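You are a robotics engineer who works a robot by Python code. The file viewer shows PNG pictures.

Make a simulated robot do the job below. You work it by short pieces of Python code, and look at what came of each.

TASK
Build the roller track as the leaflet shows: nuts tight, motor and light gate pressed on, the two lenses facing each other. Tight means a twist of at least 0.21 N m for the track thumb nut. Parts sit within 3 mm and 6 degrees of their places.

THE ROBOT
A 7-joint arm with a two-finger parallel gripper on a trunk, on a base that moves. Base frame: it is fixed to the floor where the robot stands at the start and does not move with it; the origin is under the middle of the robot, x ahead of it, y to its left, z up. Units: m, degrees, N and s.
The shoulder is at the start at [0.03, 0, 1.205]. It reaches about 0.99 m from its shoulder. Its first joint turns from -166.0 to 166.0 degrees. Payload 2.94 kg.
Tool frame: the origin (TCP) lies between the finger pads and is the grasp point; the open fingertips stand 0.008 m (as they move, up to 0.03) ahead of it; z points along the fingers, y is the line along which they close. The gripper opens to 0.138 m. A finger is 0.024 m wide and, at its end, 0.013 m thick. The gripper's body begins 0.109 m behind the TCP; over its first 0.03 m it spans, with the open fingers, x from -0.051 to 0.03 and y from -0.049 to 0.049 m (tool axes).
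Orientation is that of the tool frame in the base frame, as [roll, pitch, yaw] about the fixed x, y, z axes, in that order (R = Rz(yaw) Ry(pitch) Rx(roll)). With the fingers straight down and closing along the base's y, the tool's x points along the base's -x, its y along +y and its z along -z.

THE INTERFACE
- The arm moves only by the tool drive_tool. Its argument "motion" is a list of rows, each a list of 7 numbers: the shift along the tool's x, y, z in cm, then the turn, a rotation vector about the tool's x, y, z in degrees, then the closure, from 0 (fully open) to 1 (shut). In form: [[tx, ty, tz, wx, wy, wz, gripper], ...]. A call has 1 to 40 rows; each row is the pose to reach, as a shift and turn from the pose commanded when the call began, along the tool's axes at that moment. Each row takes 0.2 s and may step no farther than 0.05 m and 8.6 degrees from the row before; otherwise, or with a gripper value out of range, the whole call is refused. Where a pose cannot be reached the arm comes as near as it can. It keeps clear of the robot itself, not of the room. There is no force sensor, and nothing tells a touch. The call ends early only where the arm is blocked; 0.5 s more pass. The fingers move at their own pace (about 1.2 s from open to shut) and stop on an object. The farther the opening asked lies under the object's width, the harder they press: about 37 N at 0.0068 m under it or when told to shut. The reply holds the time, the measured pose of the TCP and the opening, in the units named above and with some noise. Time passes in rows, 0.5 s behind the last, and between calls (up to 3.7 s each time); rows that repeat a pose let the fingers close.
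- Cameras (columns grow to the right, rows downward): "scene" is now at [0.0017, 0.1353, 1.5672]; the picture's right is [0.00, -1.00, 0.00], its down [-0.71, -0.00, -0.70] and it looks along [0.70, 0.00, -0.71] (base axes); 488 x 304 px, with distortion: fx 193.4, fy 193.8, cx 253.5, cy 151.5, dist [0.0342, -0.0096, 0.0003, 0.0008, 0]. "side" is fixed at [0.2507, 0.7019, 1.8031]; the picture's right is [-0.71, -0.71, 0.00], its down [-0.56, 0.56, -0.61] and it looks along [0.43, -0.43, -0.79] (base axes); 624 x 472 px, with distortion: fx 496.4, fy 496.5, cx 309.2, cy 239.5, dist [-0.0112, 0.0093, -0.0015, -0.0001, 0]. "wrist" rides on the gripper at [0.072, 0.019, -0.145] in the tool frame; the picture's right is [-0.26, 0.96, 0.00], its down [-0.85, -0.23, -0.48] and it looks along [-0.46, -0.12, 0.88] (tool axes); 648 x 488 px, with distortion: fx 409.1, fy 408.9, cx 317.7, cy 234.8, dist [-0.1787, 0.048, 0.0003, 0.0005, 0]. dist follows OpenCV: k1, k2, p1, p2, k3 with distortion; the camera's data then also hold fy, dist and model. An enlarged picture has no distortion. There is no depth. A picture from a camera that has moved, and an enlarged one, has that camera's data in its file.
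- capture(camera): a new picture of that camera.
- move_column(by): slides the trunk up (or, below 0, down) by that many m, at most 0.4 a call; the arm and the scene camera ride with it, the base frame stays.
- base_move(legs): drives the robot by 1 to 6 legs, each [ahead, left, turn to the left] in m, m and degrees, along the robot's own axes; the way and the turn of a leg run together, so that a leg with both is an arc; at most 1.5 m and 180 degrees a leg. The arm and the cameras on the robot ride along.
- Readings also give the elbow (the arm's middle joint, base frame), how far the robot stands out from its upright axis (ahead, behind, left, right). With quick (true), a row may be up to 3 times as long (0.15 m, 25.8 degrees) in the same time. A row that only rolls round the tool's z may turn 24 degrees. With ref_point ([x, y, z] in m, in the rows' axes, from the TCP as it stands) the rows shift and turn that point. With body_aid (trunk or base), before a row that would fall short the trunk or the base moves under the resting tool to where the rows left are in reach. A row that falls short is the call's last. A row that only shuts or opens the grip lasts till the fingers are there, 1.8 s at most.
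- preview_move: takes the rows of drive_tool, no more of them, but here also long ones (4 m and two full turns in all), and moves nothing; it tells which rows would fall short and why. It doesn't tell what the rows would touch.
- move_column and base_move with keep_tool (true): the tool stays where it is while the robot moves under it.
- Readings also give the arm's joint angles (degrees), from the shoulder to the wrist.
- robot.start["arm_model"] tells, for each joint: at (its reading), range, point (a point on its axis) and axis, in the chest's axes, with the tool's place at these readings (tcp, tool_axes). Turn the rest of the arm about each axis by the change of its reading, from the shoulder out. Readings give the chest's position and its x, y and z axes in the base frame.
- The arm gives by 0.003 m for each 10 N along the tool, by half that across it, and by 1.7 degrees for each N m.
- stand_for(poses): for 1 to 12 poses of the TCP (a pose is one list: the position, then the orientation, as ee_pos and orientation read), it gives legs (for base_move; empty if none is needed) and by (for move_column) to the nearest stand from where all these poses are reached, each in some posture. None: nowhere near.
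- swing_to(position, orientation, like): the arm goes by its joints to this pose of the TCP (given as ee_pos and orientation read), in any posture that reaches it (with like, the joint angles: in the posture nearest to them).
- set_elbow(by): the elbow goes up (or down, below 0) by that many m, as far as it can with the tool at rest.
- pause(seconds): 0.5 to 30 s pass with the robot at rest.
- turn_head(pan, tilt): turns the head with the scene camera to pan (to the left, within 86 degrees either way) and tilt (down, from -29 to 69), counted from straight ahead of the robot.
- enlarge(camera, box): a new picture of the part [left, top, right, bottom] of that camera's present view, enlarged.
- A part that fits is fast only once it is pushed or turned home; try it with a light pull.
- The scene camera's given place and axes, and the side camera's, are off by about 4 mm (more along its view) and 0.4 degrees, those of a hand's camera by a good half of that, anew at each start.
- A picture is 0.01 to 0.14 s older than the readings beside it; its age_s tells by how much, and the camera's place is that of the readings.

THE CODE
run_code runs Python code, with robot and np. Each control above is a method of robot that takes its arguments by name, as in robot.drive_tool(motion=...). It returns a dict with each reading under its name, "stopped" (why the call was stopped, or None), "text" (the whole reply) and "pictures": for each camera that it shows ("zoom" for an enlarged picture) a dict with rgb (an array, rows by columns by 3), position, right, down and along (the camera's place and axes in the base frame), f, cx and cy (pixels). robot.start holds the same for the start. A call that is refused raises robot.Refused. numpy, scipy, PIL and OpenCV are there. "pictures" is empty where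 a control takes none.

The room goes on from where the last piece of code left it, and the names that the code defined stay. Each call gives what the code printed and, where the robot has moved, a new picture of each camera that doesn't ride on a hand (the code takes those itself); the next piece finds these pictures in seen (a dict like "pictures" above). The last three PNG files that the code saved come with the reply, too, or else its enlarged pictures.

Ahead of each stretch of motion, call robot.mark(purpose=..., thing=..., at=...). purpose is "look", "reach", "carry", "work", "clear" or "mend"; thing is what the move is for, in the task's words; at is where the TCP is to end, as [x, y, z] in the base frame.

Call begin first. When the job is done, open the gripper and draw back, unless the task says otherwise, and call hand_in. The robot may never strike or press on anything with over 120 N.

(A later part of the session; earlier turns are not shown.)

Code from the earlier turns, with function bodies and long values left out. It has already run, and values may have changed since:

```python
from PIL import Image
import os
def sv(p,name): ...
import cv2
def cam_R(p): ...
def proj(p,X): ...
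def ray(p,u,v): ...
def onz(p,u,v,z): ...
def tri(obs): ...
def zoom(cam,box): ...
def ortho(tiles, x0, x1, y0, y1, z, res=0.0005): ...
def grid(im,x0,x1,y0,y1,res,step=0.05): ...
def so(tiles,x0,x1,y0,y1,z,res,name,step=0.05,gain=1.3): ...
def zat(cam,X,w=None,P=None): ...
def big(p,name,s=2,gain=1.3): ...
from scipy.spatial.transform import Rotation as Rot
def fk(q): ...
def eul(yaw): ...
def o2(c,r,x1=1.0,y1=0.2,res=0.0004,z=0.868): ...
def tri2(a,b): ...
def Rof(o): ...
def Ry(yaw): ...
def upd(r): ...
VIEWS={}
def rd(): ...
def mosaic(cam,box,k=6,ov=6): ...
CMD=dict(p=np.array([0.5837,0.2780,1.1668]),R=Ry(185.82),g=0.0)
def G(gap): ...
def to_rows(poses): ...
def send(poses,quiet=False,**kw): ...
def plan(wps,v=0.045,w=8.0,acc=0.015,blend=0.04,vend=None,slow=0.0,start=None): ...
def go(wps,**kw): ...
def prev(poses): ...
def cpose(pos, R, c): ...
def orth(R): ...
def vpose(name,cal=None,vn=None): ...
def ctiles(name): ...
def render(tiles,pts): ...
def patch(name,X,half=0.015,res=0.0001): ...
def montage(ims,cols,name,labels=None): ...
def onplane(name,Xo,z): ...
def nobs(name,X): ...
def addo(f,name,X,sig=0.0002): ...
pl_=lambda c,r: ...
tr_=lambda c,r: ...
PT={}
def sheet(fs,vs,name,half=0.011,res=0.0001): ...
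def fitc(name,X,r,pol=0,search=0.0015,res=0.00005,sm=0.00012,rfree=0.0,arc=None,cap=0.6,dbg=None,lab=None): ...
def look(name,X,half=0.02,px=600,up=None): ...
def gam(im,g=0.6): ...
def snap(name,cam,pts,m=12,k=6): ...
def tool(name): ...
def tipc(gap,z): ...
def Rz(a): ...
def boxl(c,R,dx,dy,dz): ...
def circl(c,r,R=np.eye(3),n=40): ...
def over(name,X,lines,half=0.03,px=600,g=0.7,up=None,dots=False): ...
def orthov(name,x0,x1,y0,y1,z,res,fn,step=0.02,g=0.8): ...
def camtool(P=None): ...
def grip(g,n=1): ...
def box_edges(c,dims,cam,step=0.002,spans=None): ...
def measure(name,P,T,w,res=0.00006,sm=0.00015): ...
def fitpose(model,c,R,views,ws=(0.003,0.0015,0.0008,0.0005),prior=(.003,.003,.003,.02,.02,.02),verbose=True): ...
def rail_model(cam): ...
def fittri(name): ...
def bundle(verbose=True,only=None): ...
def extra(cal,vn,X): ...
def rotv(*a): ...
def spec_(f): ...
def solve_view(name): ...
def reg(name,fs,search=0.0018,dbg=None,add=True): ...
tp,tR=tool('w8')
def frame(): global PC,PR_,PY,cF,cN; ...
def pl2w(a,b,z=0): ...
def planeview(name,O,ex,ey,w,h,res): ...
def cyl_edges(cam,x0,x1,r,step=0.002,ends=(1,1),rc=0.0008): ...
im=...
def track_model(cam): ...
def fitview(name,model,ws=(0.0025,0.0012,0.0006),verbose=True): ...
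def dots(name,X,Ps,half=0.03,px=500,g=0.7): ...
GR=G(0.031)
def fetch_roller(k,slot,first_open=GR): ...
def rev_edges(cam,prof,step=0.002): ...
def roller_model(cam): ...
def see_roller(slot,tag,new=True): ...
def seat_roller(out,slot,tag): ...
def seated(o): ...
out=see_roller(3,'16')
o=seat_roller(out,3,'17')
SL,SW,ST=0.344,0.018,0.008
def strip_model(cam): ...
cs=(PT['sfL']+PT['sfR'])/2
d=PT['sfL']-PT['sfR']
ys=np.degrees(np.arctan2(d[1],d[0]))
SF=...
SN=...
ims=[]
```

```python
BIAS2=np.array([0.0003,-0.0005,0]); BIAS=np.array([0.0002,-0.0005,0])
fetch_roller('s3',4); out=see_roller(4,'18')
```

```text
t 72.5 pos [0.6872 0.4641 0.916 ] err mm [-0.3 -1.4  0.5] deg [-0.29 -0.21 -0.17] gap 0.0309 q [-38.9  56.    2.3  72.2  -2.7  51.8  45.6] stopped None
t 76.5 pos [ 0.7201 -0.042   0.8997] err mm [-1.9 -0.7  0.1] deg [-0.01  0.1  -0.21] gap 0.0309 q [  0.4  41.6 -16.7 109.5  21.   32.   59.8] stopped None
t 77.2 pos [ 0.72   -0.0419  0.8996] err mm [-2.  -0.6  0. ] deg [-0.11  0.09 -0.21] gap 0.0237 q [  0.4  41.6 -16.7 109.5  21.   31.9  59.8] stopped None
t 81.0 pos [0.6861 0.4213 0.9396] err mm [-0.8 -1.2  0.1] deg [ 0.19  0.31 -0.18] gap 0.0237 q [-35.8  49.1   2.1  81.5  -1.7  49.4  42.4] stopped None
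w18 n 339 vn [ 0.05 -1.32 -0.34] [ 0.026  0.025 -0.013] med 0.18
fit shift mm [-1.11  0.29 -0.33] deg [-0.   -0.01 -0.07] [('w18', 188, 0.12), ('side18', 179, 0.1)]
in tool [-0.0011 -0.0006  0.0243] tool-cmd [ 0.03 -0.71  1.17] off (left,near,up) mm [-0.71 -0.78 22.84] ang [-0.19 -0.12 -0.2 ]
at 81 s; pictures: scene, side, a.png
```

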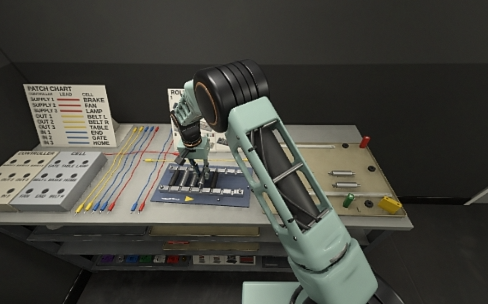

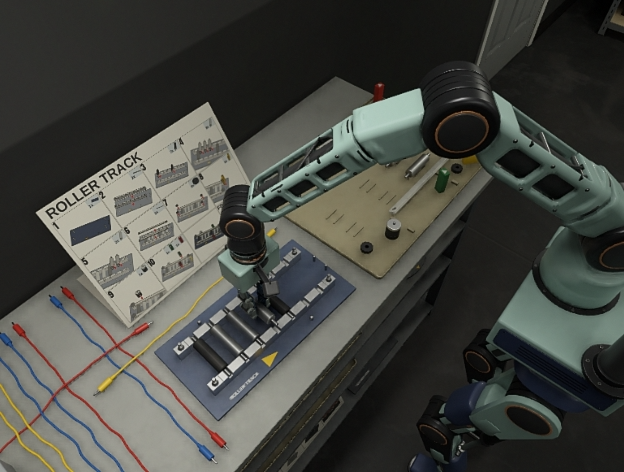

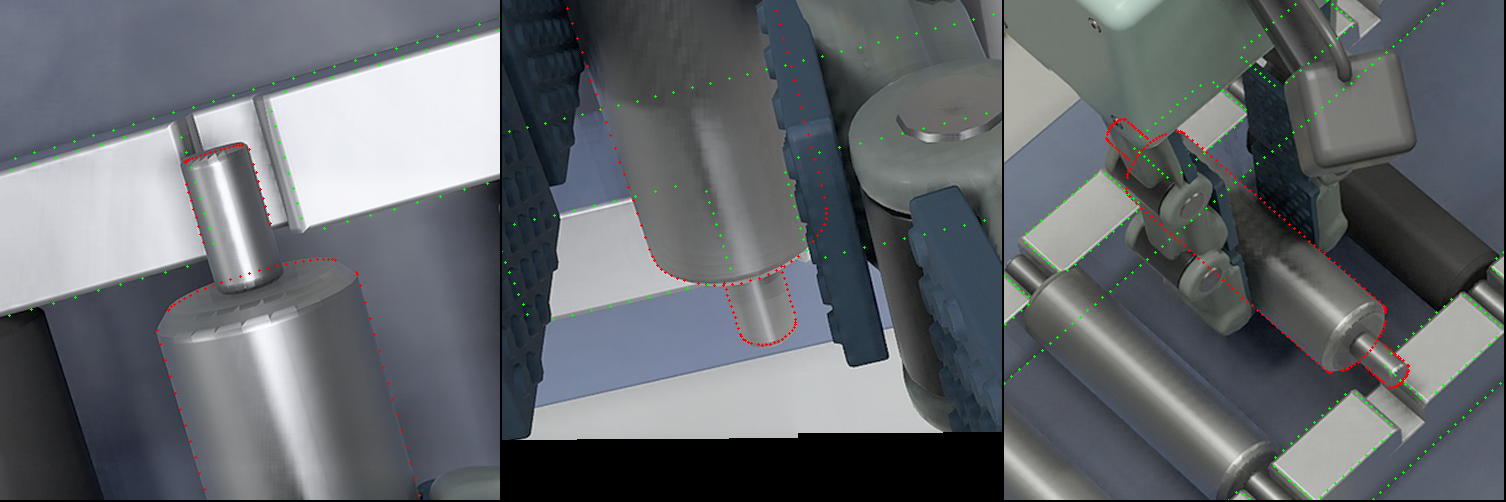

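```python
o=seat_roller(out,4,'19'); seated(o); os.replace('a.png','b.png')
BIAS2=np.array([0.0002,-0.0007,0]); BIAS=np.array([0.0,-0.0005,0])
fetch_roller('s4',6); out=see_roller(6,'20')
```

```text
t 82.5 pos [0.687  0.4212 0.9171] err mm [ 0.9 -1.9  0.6] deg [0.19 0.21 0.03] gap 0.0237 q [-35.8  51.6   2.1  81.2  -1.8  47.3  42. ] stopped None
w19 n 375 vn [-0.06 -0.83 -0.98] [ 0.06  -0.042  0.003] med 0.18
fit shift mm [-0.26  0.33  1.18] deg [-0.   -0.33 -0.21] [('w19', 187, 0.2), ('side19', 165, 0.22)]
in tool [-0.0003 -0.0006  0.0228] tool-cmd [ 1.49 -0.16  1.12] off (left,near,up) mm [ 0.47 -0.59  1.26] ang [-0.22 -0.59  0.08]
t 83.1 pos [0.6872 0.4213 0.9173] err mm [ 1.1 -1.8  0.8] deg [0.19 0.21 0.03] gap 0.0309 q [-35.8  51.6   2.1  81.2  -1.8  47.3  42. ] stopped None
t 87.6 pos [ 0.7946 -0.1735  0.9009] err mm [-1.2 -0.5  1.3] deg [ 0.01 -0.1   0.  ] gap 0.0309 q [ 13.9  53.  -18.3  85.   20.7  45.4  50.8] stopped None
t 88.3 pos [ 0.7949 -0.1735  0.9009] err mm [-0.9 -0.5  1.3] deg [ 0.01 -0.1   0.  ] gap 0.0238 q [ 13.9  53.  -18.3  85.   20.7  45.3  50.8] stopped None
t 92.1 pos [0.6888 0.3367 0.9402] err mm [-1.  -0.   0.7] deg [ 0.2   0.11 -0.18] gap 0.0238 q [-29.1  42.5   1.5  95.   -1.3  42.4  35.3] stopped None
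w20 n 307 vn [ 0.77  0.1  -0.45] [-0.014  0.031 -0.004] med 0.24
fit shift mm [-0.98  0.27 -0.3 ] deg [ 0.    0.08 -0.03] [('w20', 191, 0.08), ('side20', 181, 0.09)]
in tool [-0.001  -0.0006  0.0243] tool-cmd [0.53 0.83 1.47] off (left,near,up) mm [ 1.01 -1.38 23.17] ang [-0.17  0.16 -0.06]
at 92 s; pictures: scene, side, b.png, a.png
```

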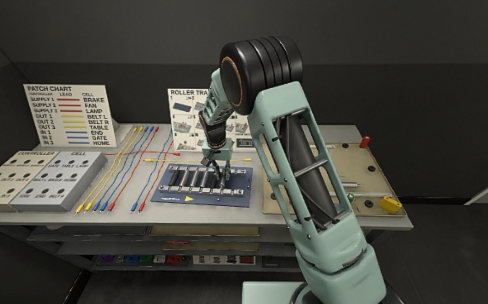

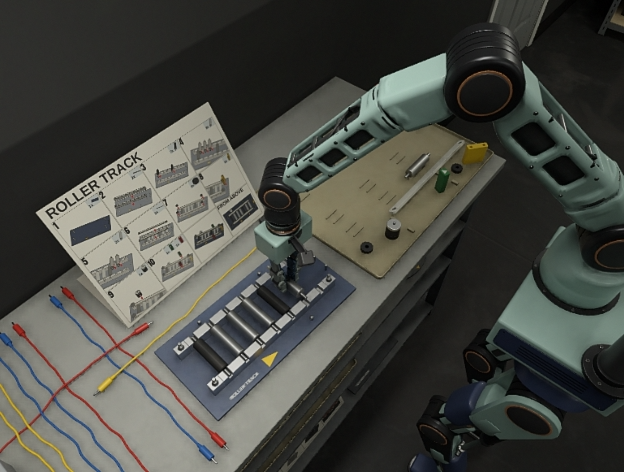

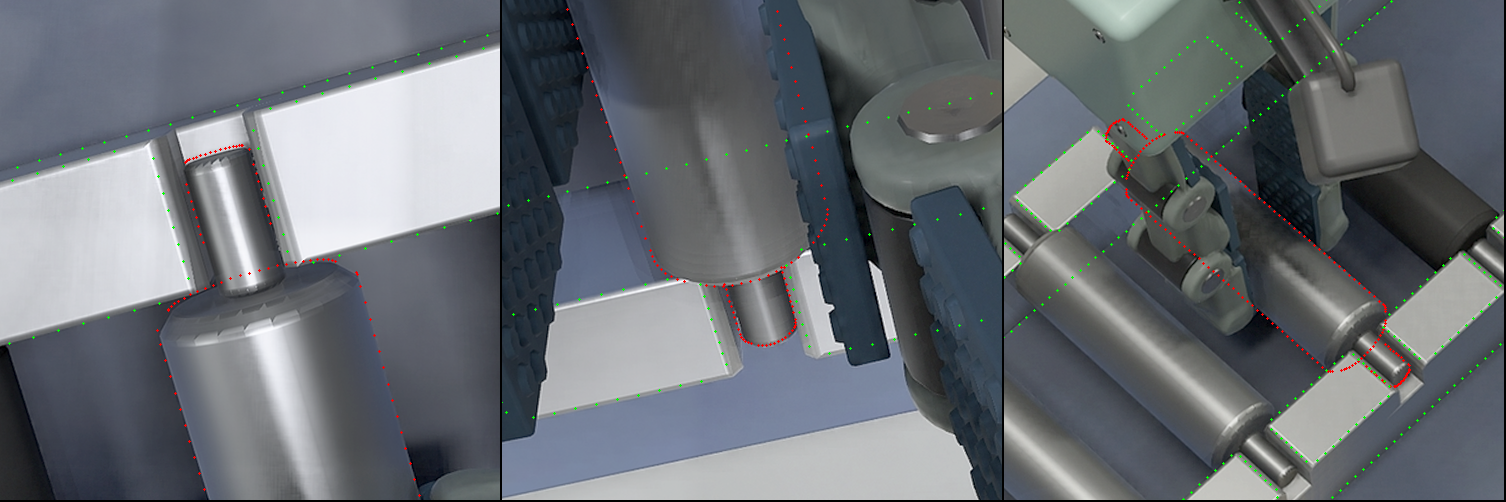

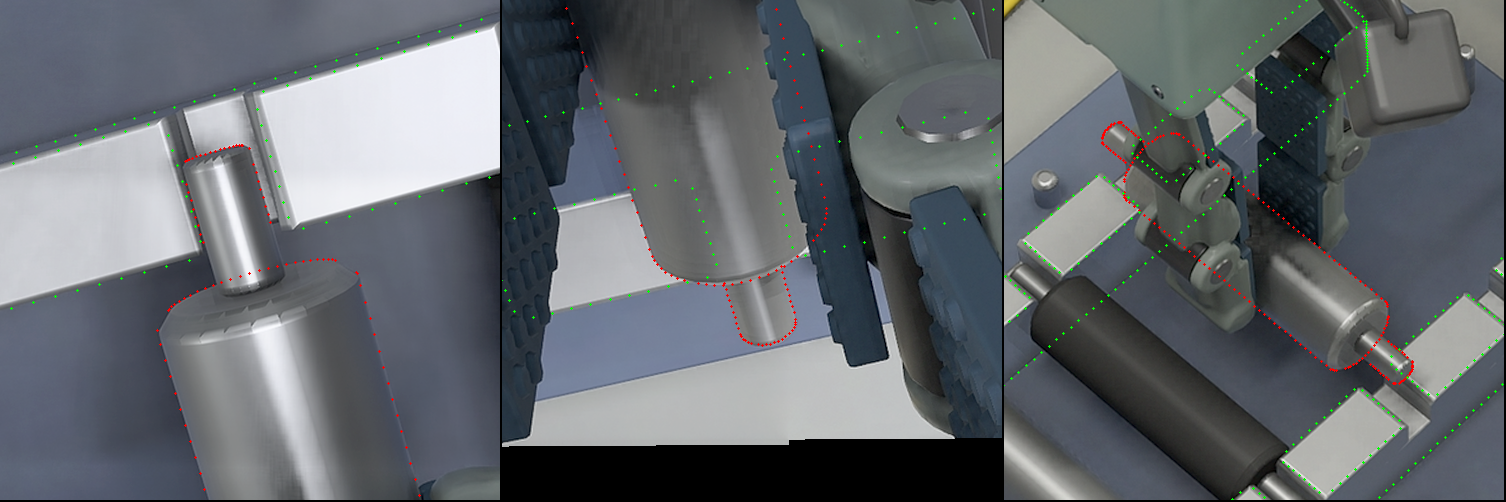

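```python
o=seat_roller(out,6,'21'); seated(o); os.replace('a.png','b.png')
BIAS2=np.array([0.0008,-0.0002,0]); BIAS=np.array([-0.0003,-0.0003,0])
fetch_roller('s5',7); out=see_roller(7,'22')
```

```text
t 93.7 pos [0.6886 0.3352 0.9164] err mm [ 0.2 -0.4  0.3] deg [ 0.3  -0.09 -0.24] gap 0.0238 q [-28.4  45.    2.4  95.2  -2.5  39.7  36.1] stopped None
w21 n 318 vn [ 0.48  0.29 -0.45] [ 0.004 -0.065  0.014] med 0.24
fit shift mm [-0.84  0.2   0.11] deg [ 0.   -0.34 -0.1 ] [('w21', 187, 0.09), ('side21', 186, 0.14)]
in tool [-0.0008 -0.0005  0.0239] tool-cmd [0.77 0.79 1.78] off (left,near,up) mm [ 0.02 -0.08  0.51] ang [-0.14 -0.34 -0.28]
t 94.3 pos [0.6886 0.3352 0.9163] err mm [ 0.2 -0.4  0.2] deg [ 0.3  -0.09 -0.24] gap 0.0312 q [-28.4  45.    2.4  95.2  -2.5  39.7  36.1] stopped None
t 98.3 pos [ 0.7343 -0.1782  0.9005] err mm [-0.   0.3  0.9] deg [-0.02  0.2  -0.32] gap 0.0312 q [ 15.6  46.9 -17.9  98.1  20.9  38.4  46.2] stopped None
t 99.0 pos [ 0.734  -0.178   0.9005] err mm [-0.3  0.5  0.9] deg [-0.02  0.2  -0.32] gap 0.024 q [ 15.6  46.9 -17.9  98.2  20.9  38.4  46.2] stopped None
t 102.8 pos [0.6899 0.2923 0.9389] err mm [-0.7 -0.9 -0.6] deg [0.2  0.11 0.02] gap 0.024 q [-24.7  40.    1.9 100.6  -1.6  39.4  31.3] stopped None
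w22 n 291 vn [-0.05 -0.69  0.63] [ 0.037  0.019 -0.047] med 0.24
fit shift mm [-0.41  0.26 -0.15] deg [ 0.   -0.01  0.03] [('w22', 190, 0.1), ('side22', 183, 0.14)]
in tool [-0.0004 -0.0006  0.0241] tool-cmd [ 0.   -0.49 -0.59] off (left,near,up) mm [-0.71  0.4  21.26] ang [-0.26 -0.02  0.26]
at 103 s; pictures: scene, side, b.png, a.png
```

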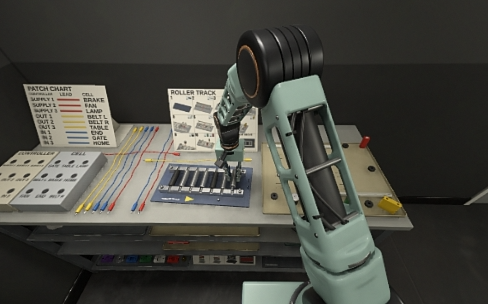

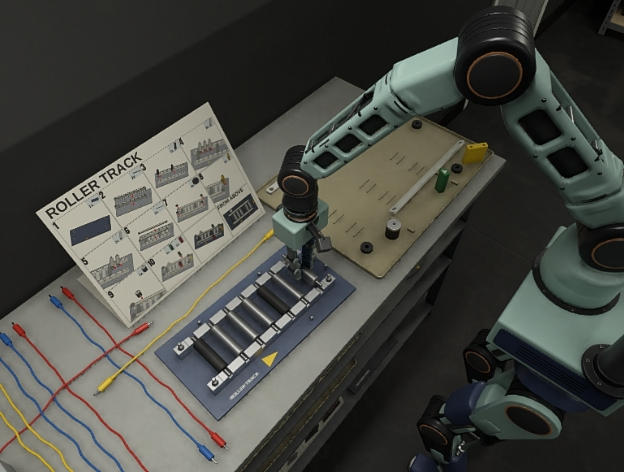

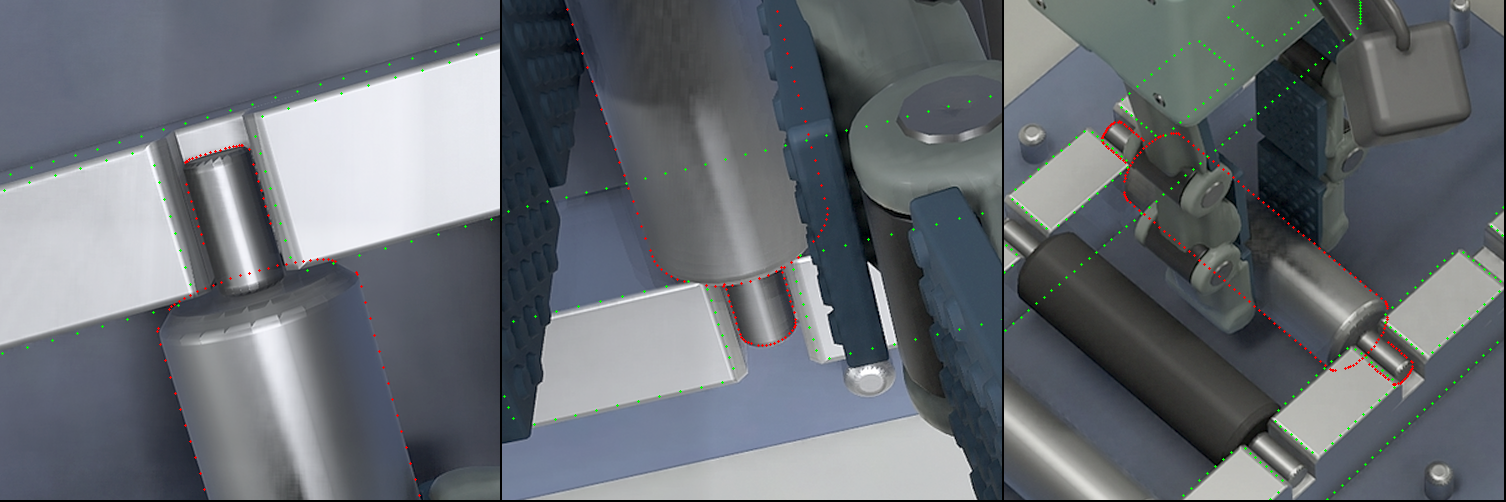

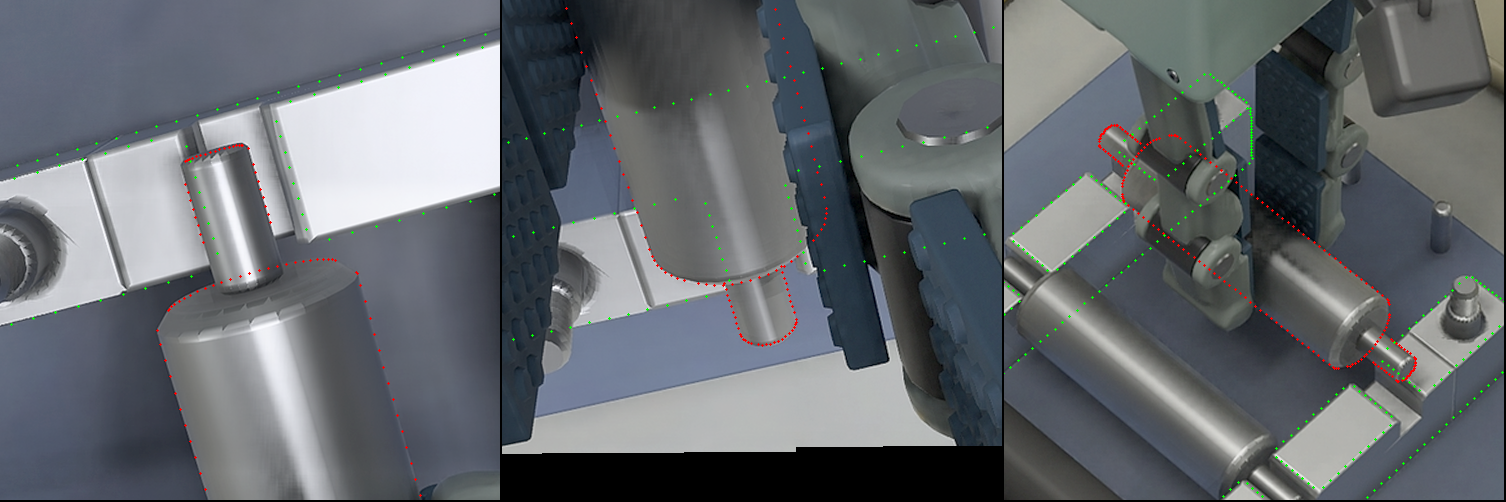

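```python
o=seat_roller(out,7,'23'); seated(o); os.replace('a.png','b.png')
snap('side24','side',[[0.63,-0.12,0.865],[0.72,-0.12,0.865],[0.63,-0.26,0.94],[0.72,-0.26,0.94]])
snap('scene24','scene',[[0.63,-0.12,0.865],[0.72,-0.12,0.865],[0.63,-0.26,0.94],[0.72,-0.26,0.94]])
# finger outline, on the plane of its near side face
tp,tR=tool('w23'); VIEWS['w23']['tiles']=mosaic('wrist',[130,140,520,460],k=3)
im=planeview('w23',tp+tR@[0.012,0,-0.02],tR[:,1],-tR[:,2]*-1,0.14,0.12,0.00014)
for z in np.arange(-0.07,0.041,0.01): r=int((z+0.08)/0.00014); cv2.line(im,(0,r),(1000,r),(255,255,0),1); cv2.putText(im,'%.0f'%(z*1e3),(2,r-2),0,0.4,(255,255,0),1)
for y in np.arange(-0.06,0.061,0.01): r=int((y+0.07)/0.00014); cv2.line(im,(r,0),(r,15),(255,255,0),1); cv2.putText(im,'%.0f'%(y*1e3),(r-8,28),0,0.4,(255,255,0),1)
Image.fromarray(im).save('a.png')
montage([over(v,[0.672,-0.19,0.88],[],0.06,480) for v in('side0','scene0','scene1','scene24','w0','w3')],3,'c.png')
```

```text
t 104.0 pos [0.6901 0.2933 0.918 ] err mm [-0.9 -0.6 -0. ] deg [0.2  0.11 0.18] gap 0.024 q [-24.8  42.3   1.8 100.4  -1.7  37.2  31.4] stopped None
w23 n 274 vn [ 0.37 -0.18  0.32] [ 0.06   0.02  -0.023] med 0.24
fit shift mm [0.54 0.28 1.43] deg [ 0.   -0.14 -0.1 ] [('w23', 193, 0.23), ('side23', 181, 0.14)]
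in tool [ 0.0005 -0.0006  0.0226] tool-cmd [0.25 0.3  0.92] off (left,near,up) mm [0.76 0.68 2.88] ang [-0.28 -0.12  0.  ]
Traceback (most recent call last):
  File "code43", line 1, in <module>
    o=seat_roller(out,7,'23'); seated(o); os.replace('a.png','b.png')
                               ~~~~~~^^^
  File "code37", line 3, in seated
    if not ok: raise RuntimeError('not seated')
               ^^^^^^^^^^^^^^^^^^^^^^^^^^^^^^^^
RuntimeError: not seated
at 104 s; pictures: scene, side, a.png
```

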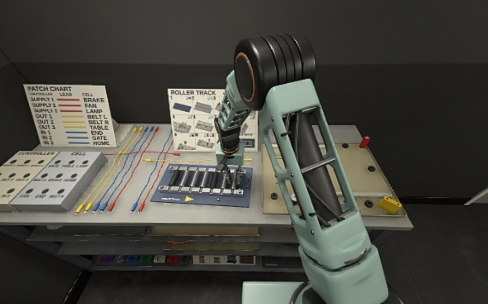

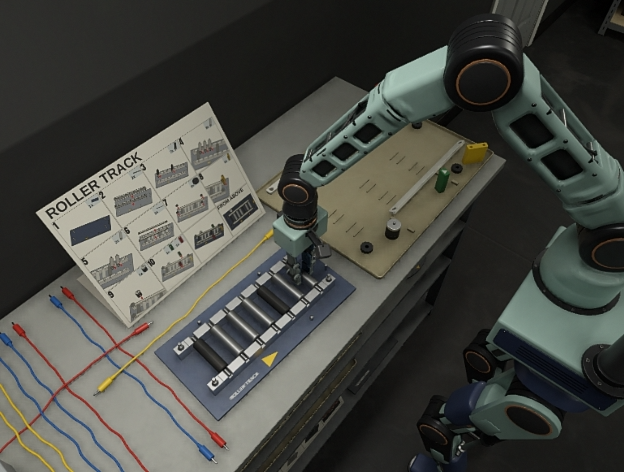

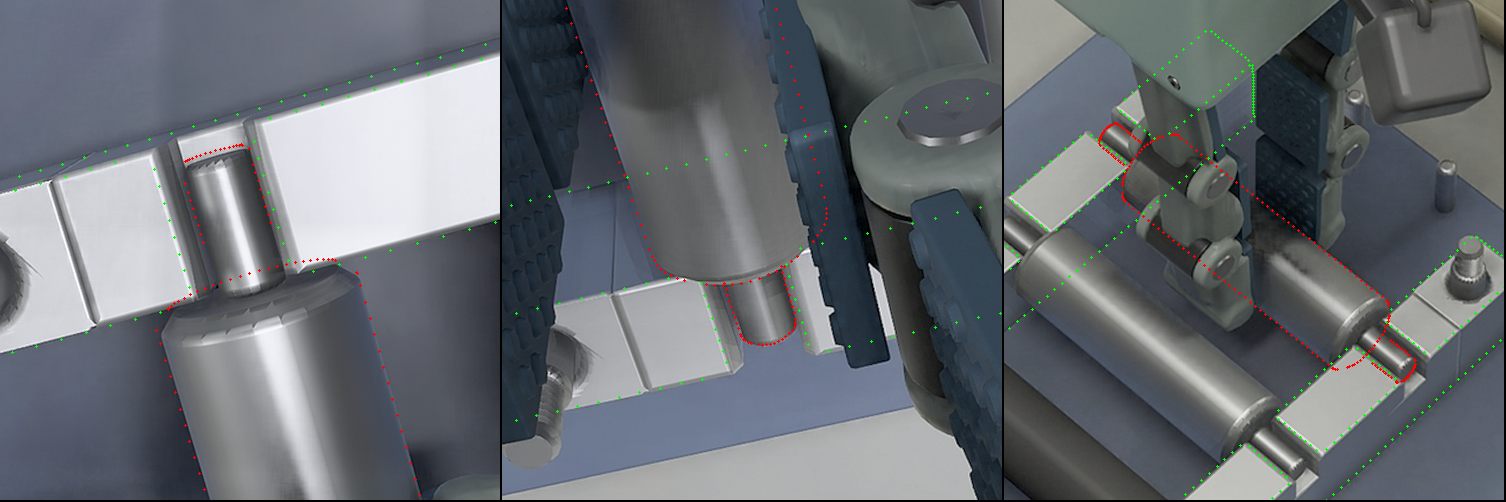

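```python
snap('side24','side',[[0.63,-0.12,0.865],[0.72,-0.12,0.865],[0.63,-0.26,0.94],[0.72,-0.26,0.94]])
snap('scene24','scene',[[0.63,-0.12,0.865],[0.72,-0.12,0.865],[0.63,-0.26,0.94],[0.72,-0.26,0.94]])
tp,tR=tool('w23'); VIEWS['w23']['tiles']=mosaic('wrist',[130,140,520,460],k=3)
im=planeview('w23',tp+tR@[0.012,0,-0.02],tR[:,1],tR[:,2],0.14,0.12,0.00014)
for z in np.arange(-0.07,0.041,0.01): r=int((z+0.08)/0.00014); cv2.line(im,(0,r),(1000,r),(255,255,0),1); cv2.putText(im,'%.0f'%(z*1e3),(2,r-2),0,0.4,(255,255,0),1)
for y in np.arange(-0.06,0.061,0.01): r=int((y+0.07)/0.00014); cv2.line(im,(r,0),(r,15),(255,255,0),1); cv2.putText(im,'%.0f'%(y*1e3),(r-8,28),0,0.4,(255,255,0),1)
Image.fromarray(im).save('a.png')
montage([over(v,[0.672,-0.19,0.88],[],0.06,480) for v in('side0','scene0','scene1','scene24','w0','w3')],3,'c.png')
```

```text
at 104 s; pictures: a.png, c.png
```

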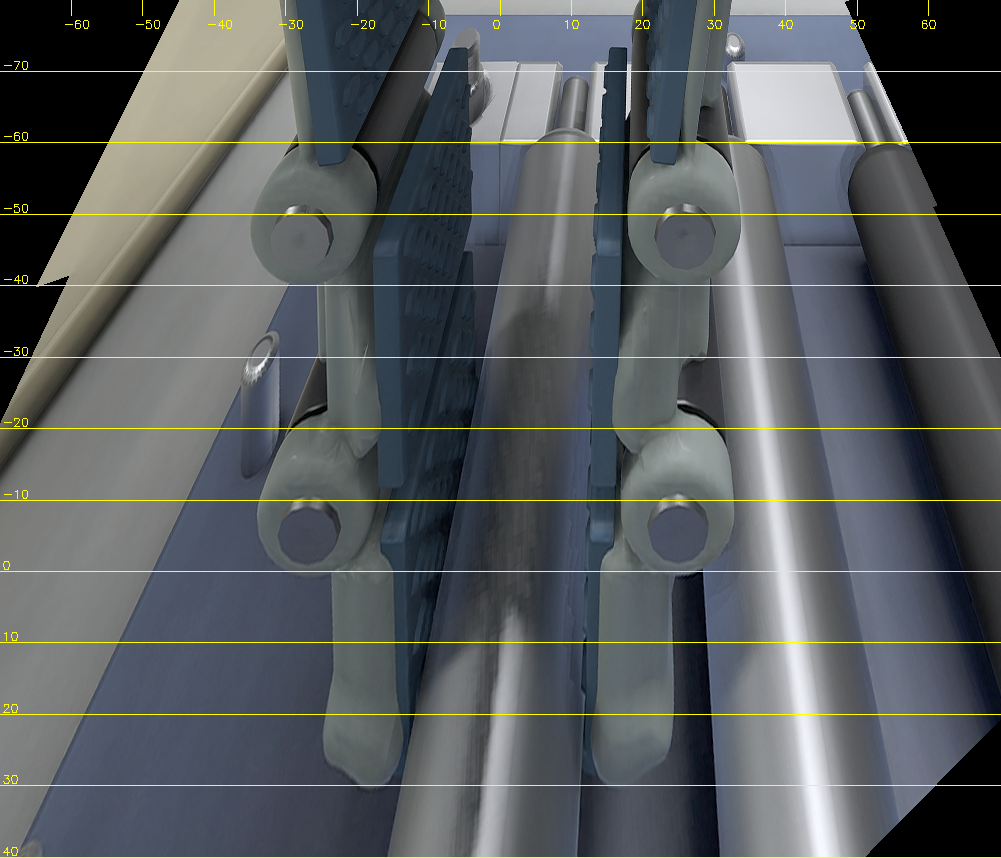

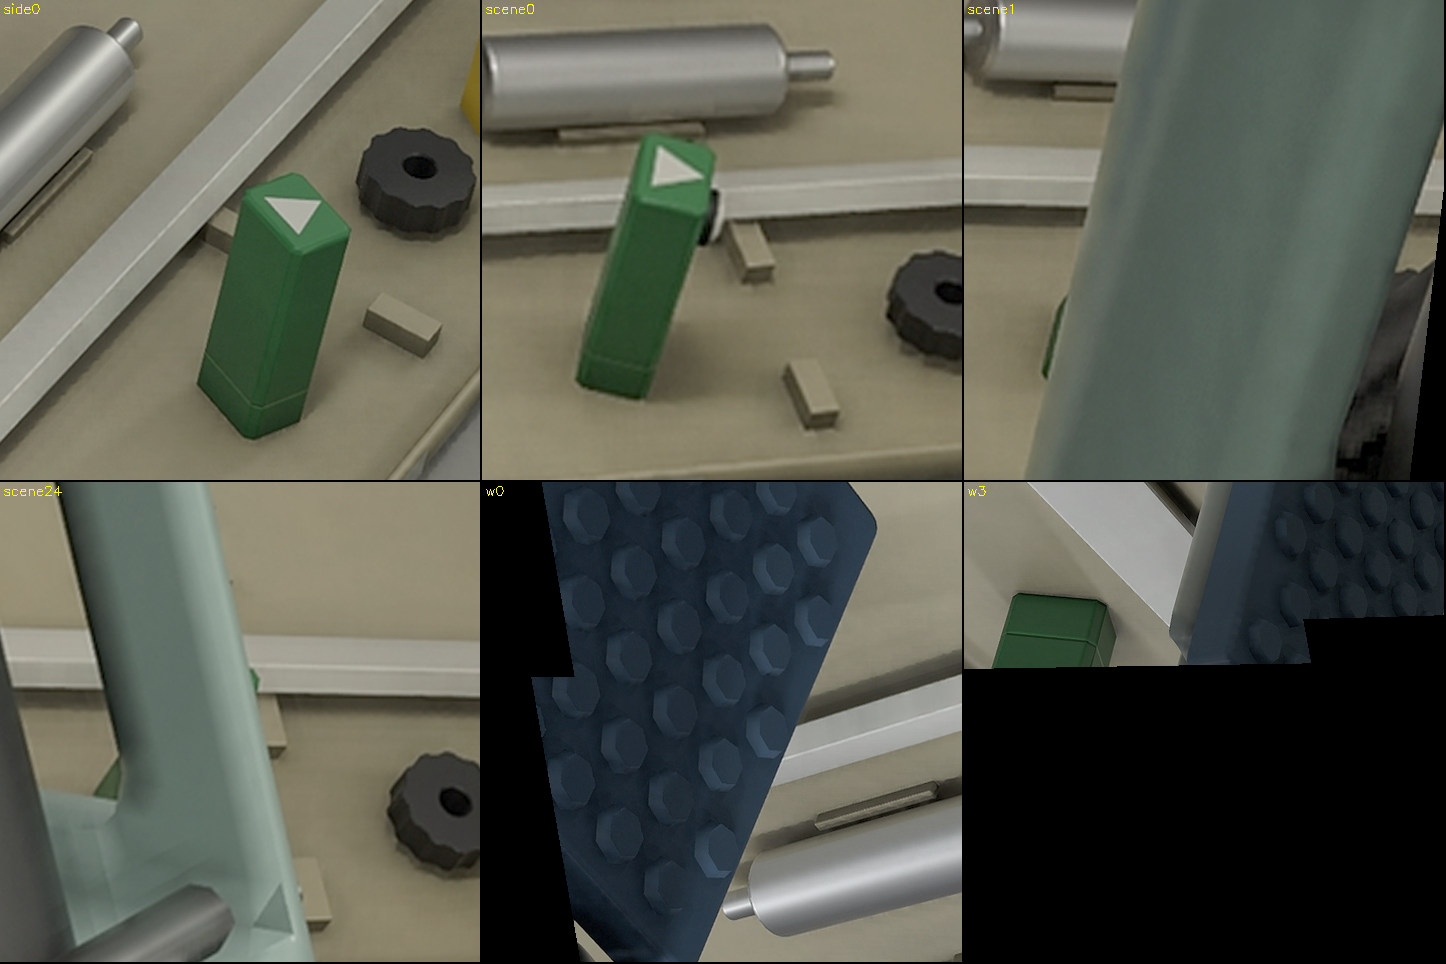

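```python
def vtri(obs):
    A=np.zeros((3,3)); b=np.zeros(3)
    for v,X in obs:
        pos=vpose(v)[0]; d=(X-pos)/np.linalg.norm(X-pos); M=np.eye(3)-np.outer(d,d); A+=M; b+=M@pos
    X=np.linalg.solve(A,b)
    return X,[round(float(np.linalg.norm(np.cross(X-vpose(v)[0],(Y-vpose(v)[0])/np.linalg.norm(Y-vpose(v)[0])))*1e3),2) for v,Y in obs]
b0=look('side0',[0.672,-0.19,0.88],0.06,480)[1]; b1=look('scene0',[0.672,-0.19,0.88],0.06,480)[1]
for n,a,b in[('tip',(321,200),(703,177)),('t a',(264,199),(658,146)),('t b',(298,234),(653,184)),('chock2 top near L',(424,341),(804,416)),('top near R',(441,328),(837,413)),('top far L',(366,309),(785,361)),('bottom near L',(423,356),(805,429))]:
    print(n,vtri([('side0',b0(*a)),('scene0',b1(b[0]-482,b[1]))]))
ZF=0.8652
for n,p in[('chock1 bottom near L',(746,283)),('R',(773,280)),('green b1',(583,389)),('green b2',(643,399))]:
    print(n,onplane('scene0',b1(p[0]-482,p[1]),ZF))
```

```text
tip (array([ 0.6423, -0.1656,  0.9317]), [0.05, 0.05])
t a (array([ 0.653 , -0.1569,  0.931 ]), [0.26, 0.26])
t b (array([ 0.6401, -0.1528,  0.9311]), [0.22, 0.22])
chock2 top near L (array([ 0.6212, -0.2015,  0.8713]), [0.7, 0.7])
top near R (array([ 0.6214, -0.2098,  0.871 ]), [0.12, 0.12])
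top far L (array([ 0.6384, -0.2005,  0.8718]), [0.16, 0.16])
bottom near L (array([ 0.6211, -0.2028,  0.866 ]), [0.1, 0.1])
chock1 bottom near L [ 0.6712 -0.1998  0.8652]
R [ 0.6722 -0.2074  0.8652]
green b1 [ 0.6358 -0.1492  0.8652]
green b2 [ 0.6323 -0.1637  0.8652]
at 104 s; pictures: none, as the robot has not moved
```

```python
SL=0.346
c,R=SF; Rs=Rz(94.56)
ims=[]
for v,a in[('side0',0.0),('w1',0.03),('w2',0.02),('w3',0.02),('w7',-0.1),('scene0',0.0)]:
    X=np.array([c[0],c[1],ZF])+Rs@[a,-0.015,0.004]
    im,back,fwd=look(v,X,0.025,480,up=np.array([1.,0,0])); im=gam(im,1.0); im=np.clip((im.astype(float)-np.percentile(im,1))*255/(np.percentile(im,99)-np.percentile(im,1)),0,255).astype('uint8')
    for b in np.arange(0.009,0.0401,0.005):
        q=fwd(np.array([c[0],c[1],ZF])+Rs@[a,-b,0])[0]; cv2.circle(im,(int(q[0]),int(q[1])),2,(255,0,0),-1)
        q=fwd(np.array([c[0],c[1],ZF+0.01])+Rs@[a+0.008,-b,0])[0]; cv2.circle(im,(int(q[0]),int(q[1])),2,(0,0,255),-1)
    cv2.putText(im,v,(3,13),0,0.45,(255,255,0),1); ims.append(im)
montage(ims,3,'a.png')
montage([over(v,X,[],0.03,480) for v,X in [('side24',[0.725,-0.175,0.867]),('w7',[0.806,-0.173,0.867]),('w1',[0.70,0.096,0.867]),('side0',[0.70,0.096,0.867]),('side0',[0.95,0.18,0.867]),('w1',[0.96,0.18,0.867])]],3,'b.png')
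```

```text
at 104 s; pictures: a.png, b.png
```

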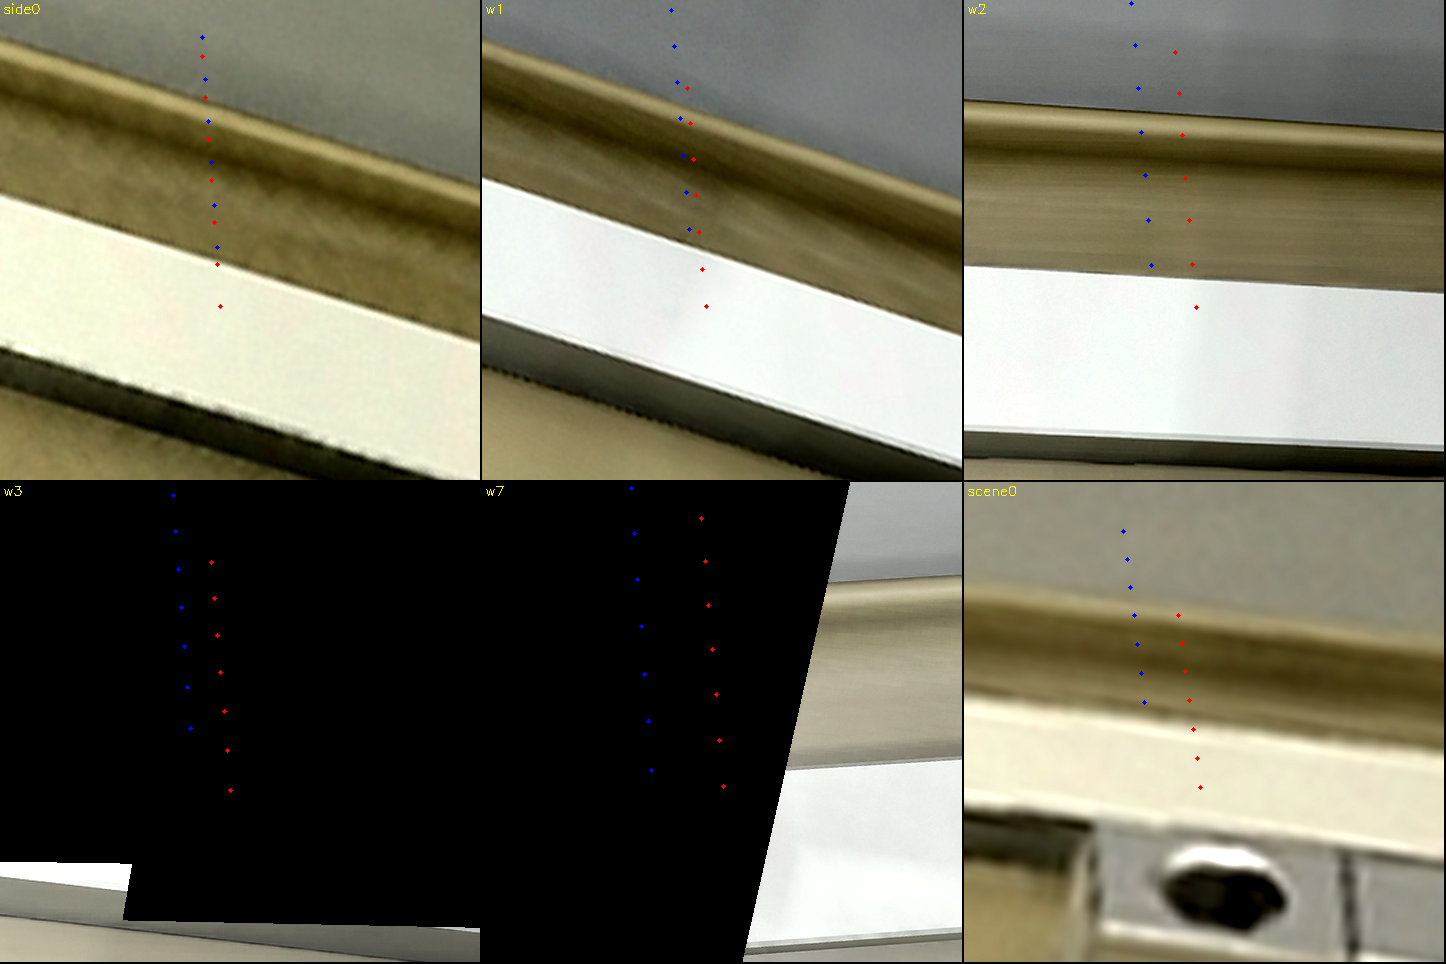

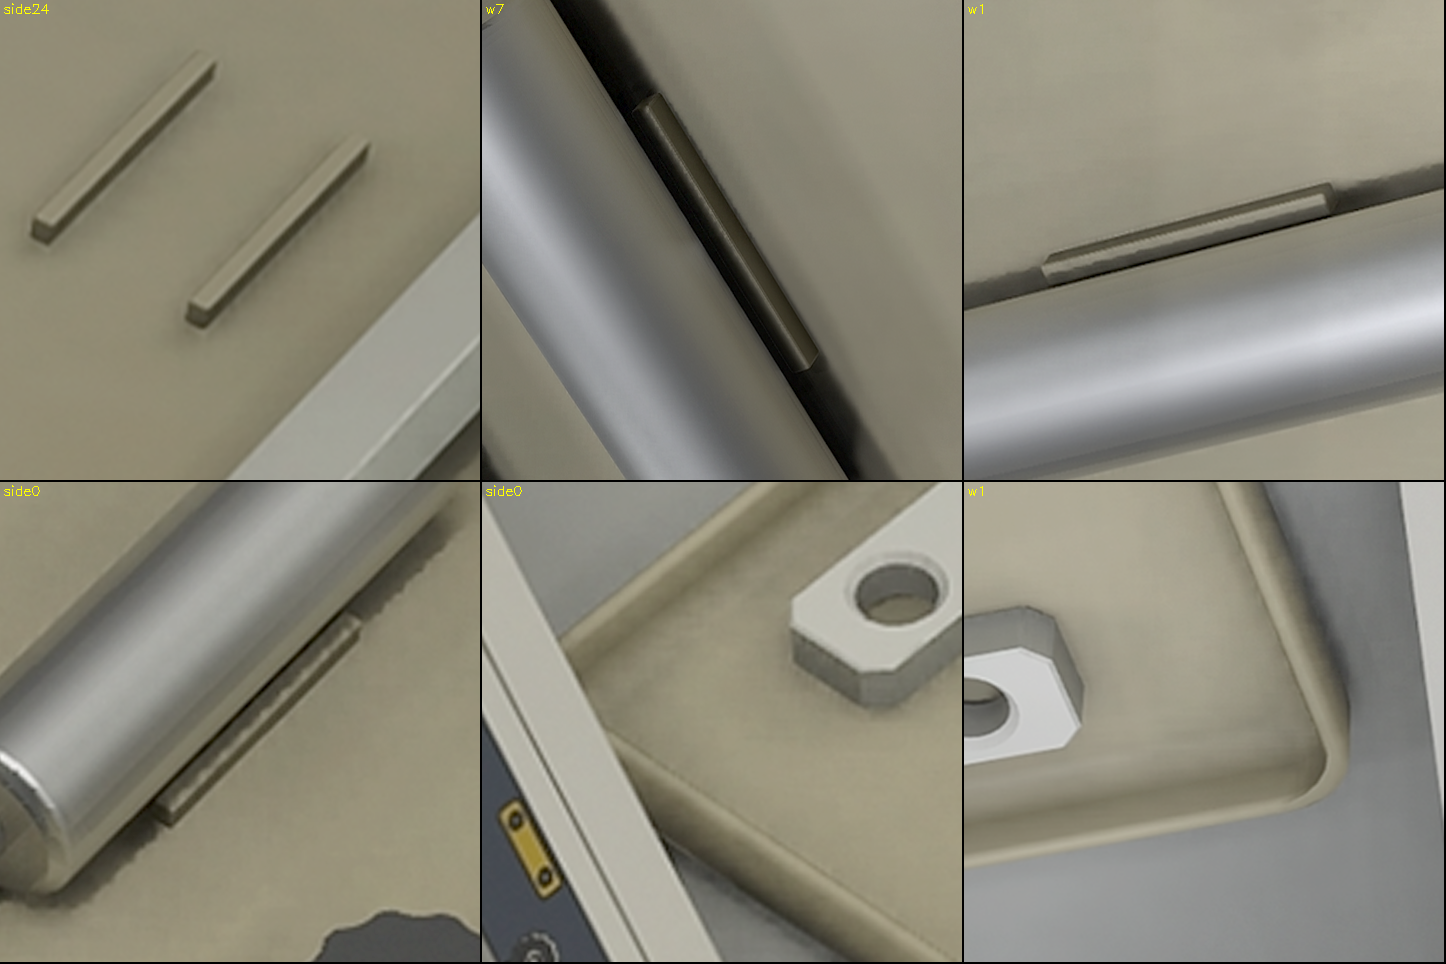

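```python
c,R=SF; Rs=Rz(94.56); gS=np.array([c[0],c[1],0.8973])+Rs@[0.0215,0.0015,0]
h=gS+[-0.0005,0.0003,0.014]
pl=plan([dict(p=np.r_[CMD['p'][:2],0.975],b=0.03),dict(p=h+[0,0,0.055],R=Ry(94.56),g=G(0.025),b=0.035),dict(p=h)],start=dict(CMD,g=GR)); prev(pl)
robot.mark(purpose='clear',thing='roller',at=[*map(float,CMD['p'][:2]),0.97]); grip(GR)
robot.mark(purpose='reach',thing='strip',at=gS.tolist()); send(pl)
P=snap('w25','wrist',[gS+[a,b,-0.03] for a in(-.04,.04) for b in(-0.19,.07)],k=4); big(P,'a.png',2,1)
snap('side25','side',[gS+[a,b,z] for a in(-.03,.03) for b in(-.02,.02) for z in(-.035,0.02)]);
```

```text
every row is in reach
t 104.6 pos [0.69   0.2935 0.9181] err mm [-1.  -0.4  0.1] deg [0.2  0.11 0.18] gap 0.0309 q [-24.9  42.4   1.7 100.4  -1.7  37.2  31.5] stopped None
t 108.3 pos [0.9568 0.0129 0.9114] err mm [ 0.6 -2.   0.1] deg [ 0.19  0.12 -0.26] gap 0.0244 q [  1.7  75.2 -17.2  34.9  17.6  71.5  79.5] stopped None
at 108 s; pictures: scene, side, a.png
```

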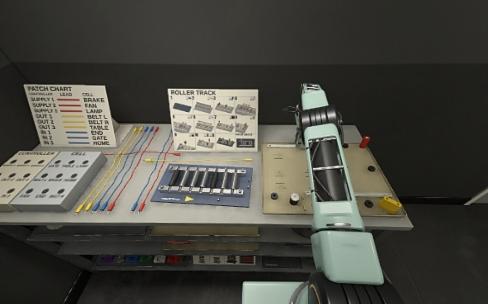

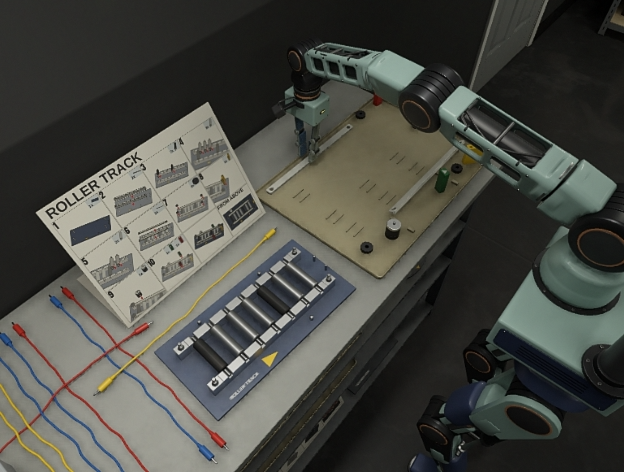

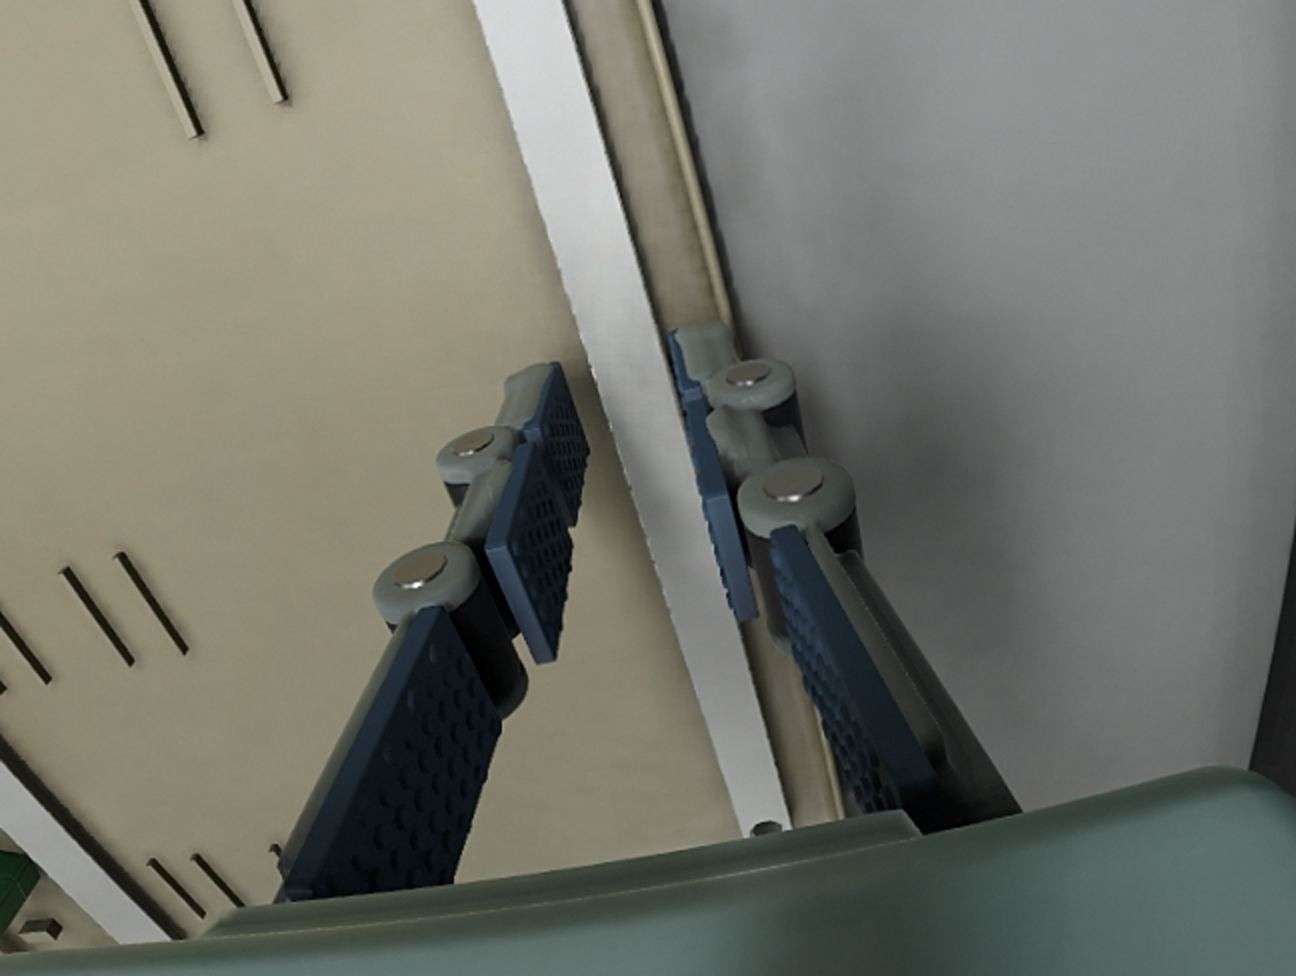

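```python
def wmodel(model,c,R):
    def f(cam):
        P,T=model(R.T@(cam-c)); return P@R.T+c,T@R.T
    return f
SF=fitpose(strip_model,[SF[0][0],SF[0][1],0.8692],Rz(94.56),['side0','w1','w2','w7'],ws=(0.0008,0.0005),prior=(.001,.001,.002,.0005,.0005,.003)); print(SF[0])
fitview('w25',wmodel(strip_model,*SF)); tp,tR=tool('w25'); print(tp,(tp-CMD['p'])*1e3,'strip in tool',tR.T@(SF[0]-tp))
YC=-0.0006
def padl(tp,tR,gap,zt=0.029):
    return [np.array([[-.012,YC+b*gap/2,0],[-.012,YC+b*gap/2,zt],[.012,YC+b*gap/2,zt],[.012,YC+b*gap/2,0]])@tR.T+tp for b in(-1,1)]
ln=padl(tp,tR,0.0244)+boxl(*SF,0.346,.018,.008)
montage([over(v,tp+tR@[0,0,0.029],ln,0.028,700,dots=True) for v in('side25','w25')],2,'a.png')
```

```text
fit shift mm [ 0.01  0.05 -0.02] deg [-0.04 -0.01  0.03] [('side0', 412, 0.16), ('w1', 362, 0.1), ('w2', 339, 0.08), ('w7', 101, 0.1)]
[ 0.9598 -0.0067  0.8692]
w25 n 245 vn [-0.12 -0.18  0.25] [ 0.023  0.047 -0.093] med 0.06
[0.9581 0.0121 0.9122] [ 1.9385 -2.7643  0.9092] strip in tool [-0.0189  0.0004  0.043 ]
at 108 s; pictures: a.png
```

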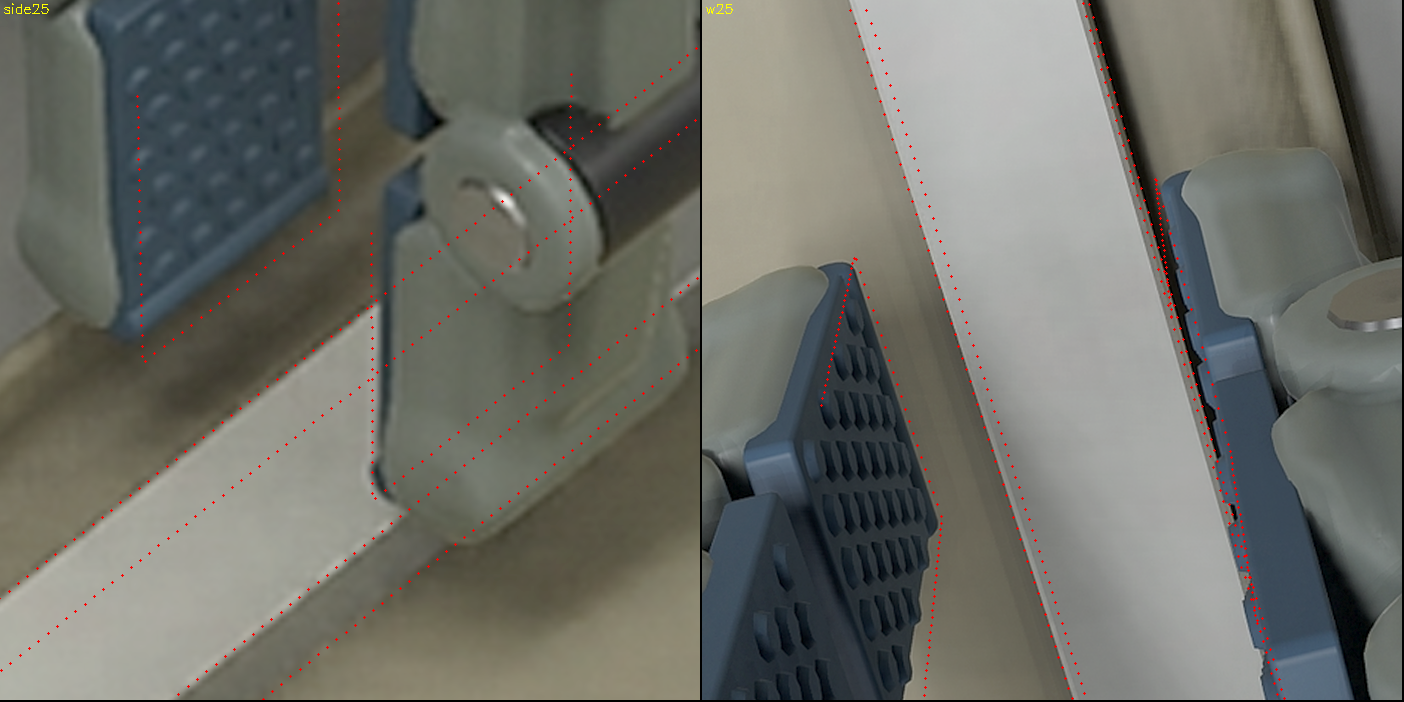

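```python
pe=CMD['p']+[-0.0004,0.0022,-0.0158]
robot.mark(purpose='reach',thing='strip',at=pe.tolist())
go([dict(p=pe)],v=0.006,acc=0.003)
snap('w26','wrist',[gS+[a,b,-0.03] for a in(-.03,.03) for b in(-0.17,.06)],k=3); snap('side26','side',[gS+[a,b,z] for a in(-.03,.03) for b in(-.02,.02) for z in(-.035,0.02)])
fitview('w26',wmodel(strip_model,*SF)); tp,tR=tool('w26'); print(tp,(tp-CMD['p'])*1e3,'strip in tool',tR.T@(SF[0]-tp))
ln=padl(tp,tR,0.0244,0.0285)+boxl(*SF,0.346,.018,.008)
montage([over(v,tp+tR@[0,0,0.029],ln,0.028,700,dots=True) for v in('side26','w26')],2,'a.png')
```

```text
t 109.8 pos [0.9559 0.0171 0.897 ] err mm [0.1 0.  1.5] deg [ 0.   -0.   -0.16] gap 0.0244 q [  1.3  76.  -17.1  36.   17.7  69.6  79.5] stopped None
w26 n 210 vn [ 0.7  -0.29 -0.13] [ 0.009  0.038 -0.024] med 0.06
[0.9562 0.017  0.8975] [ 0.3662 -0.1093  1.9568] strip in tool [-0.0239  0.0019  0.0283]
at 110 s; pictures: scene, side, a.png
```

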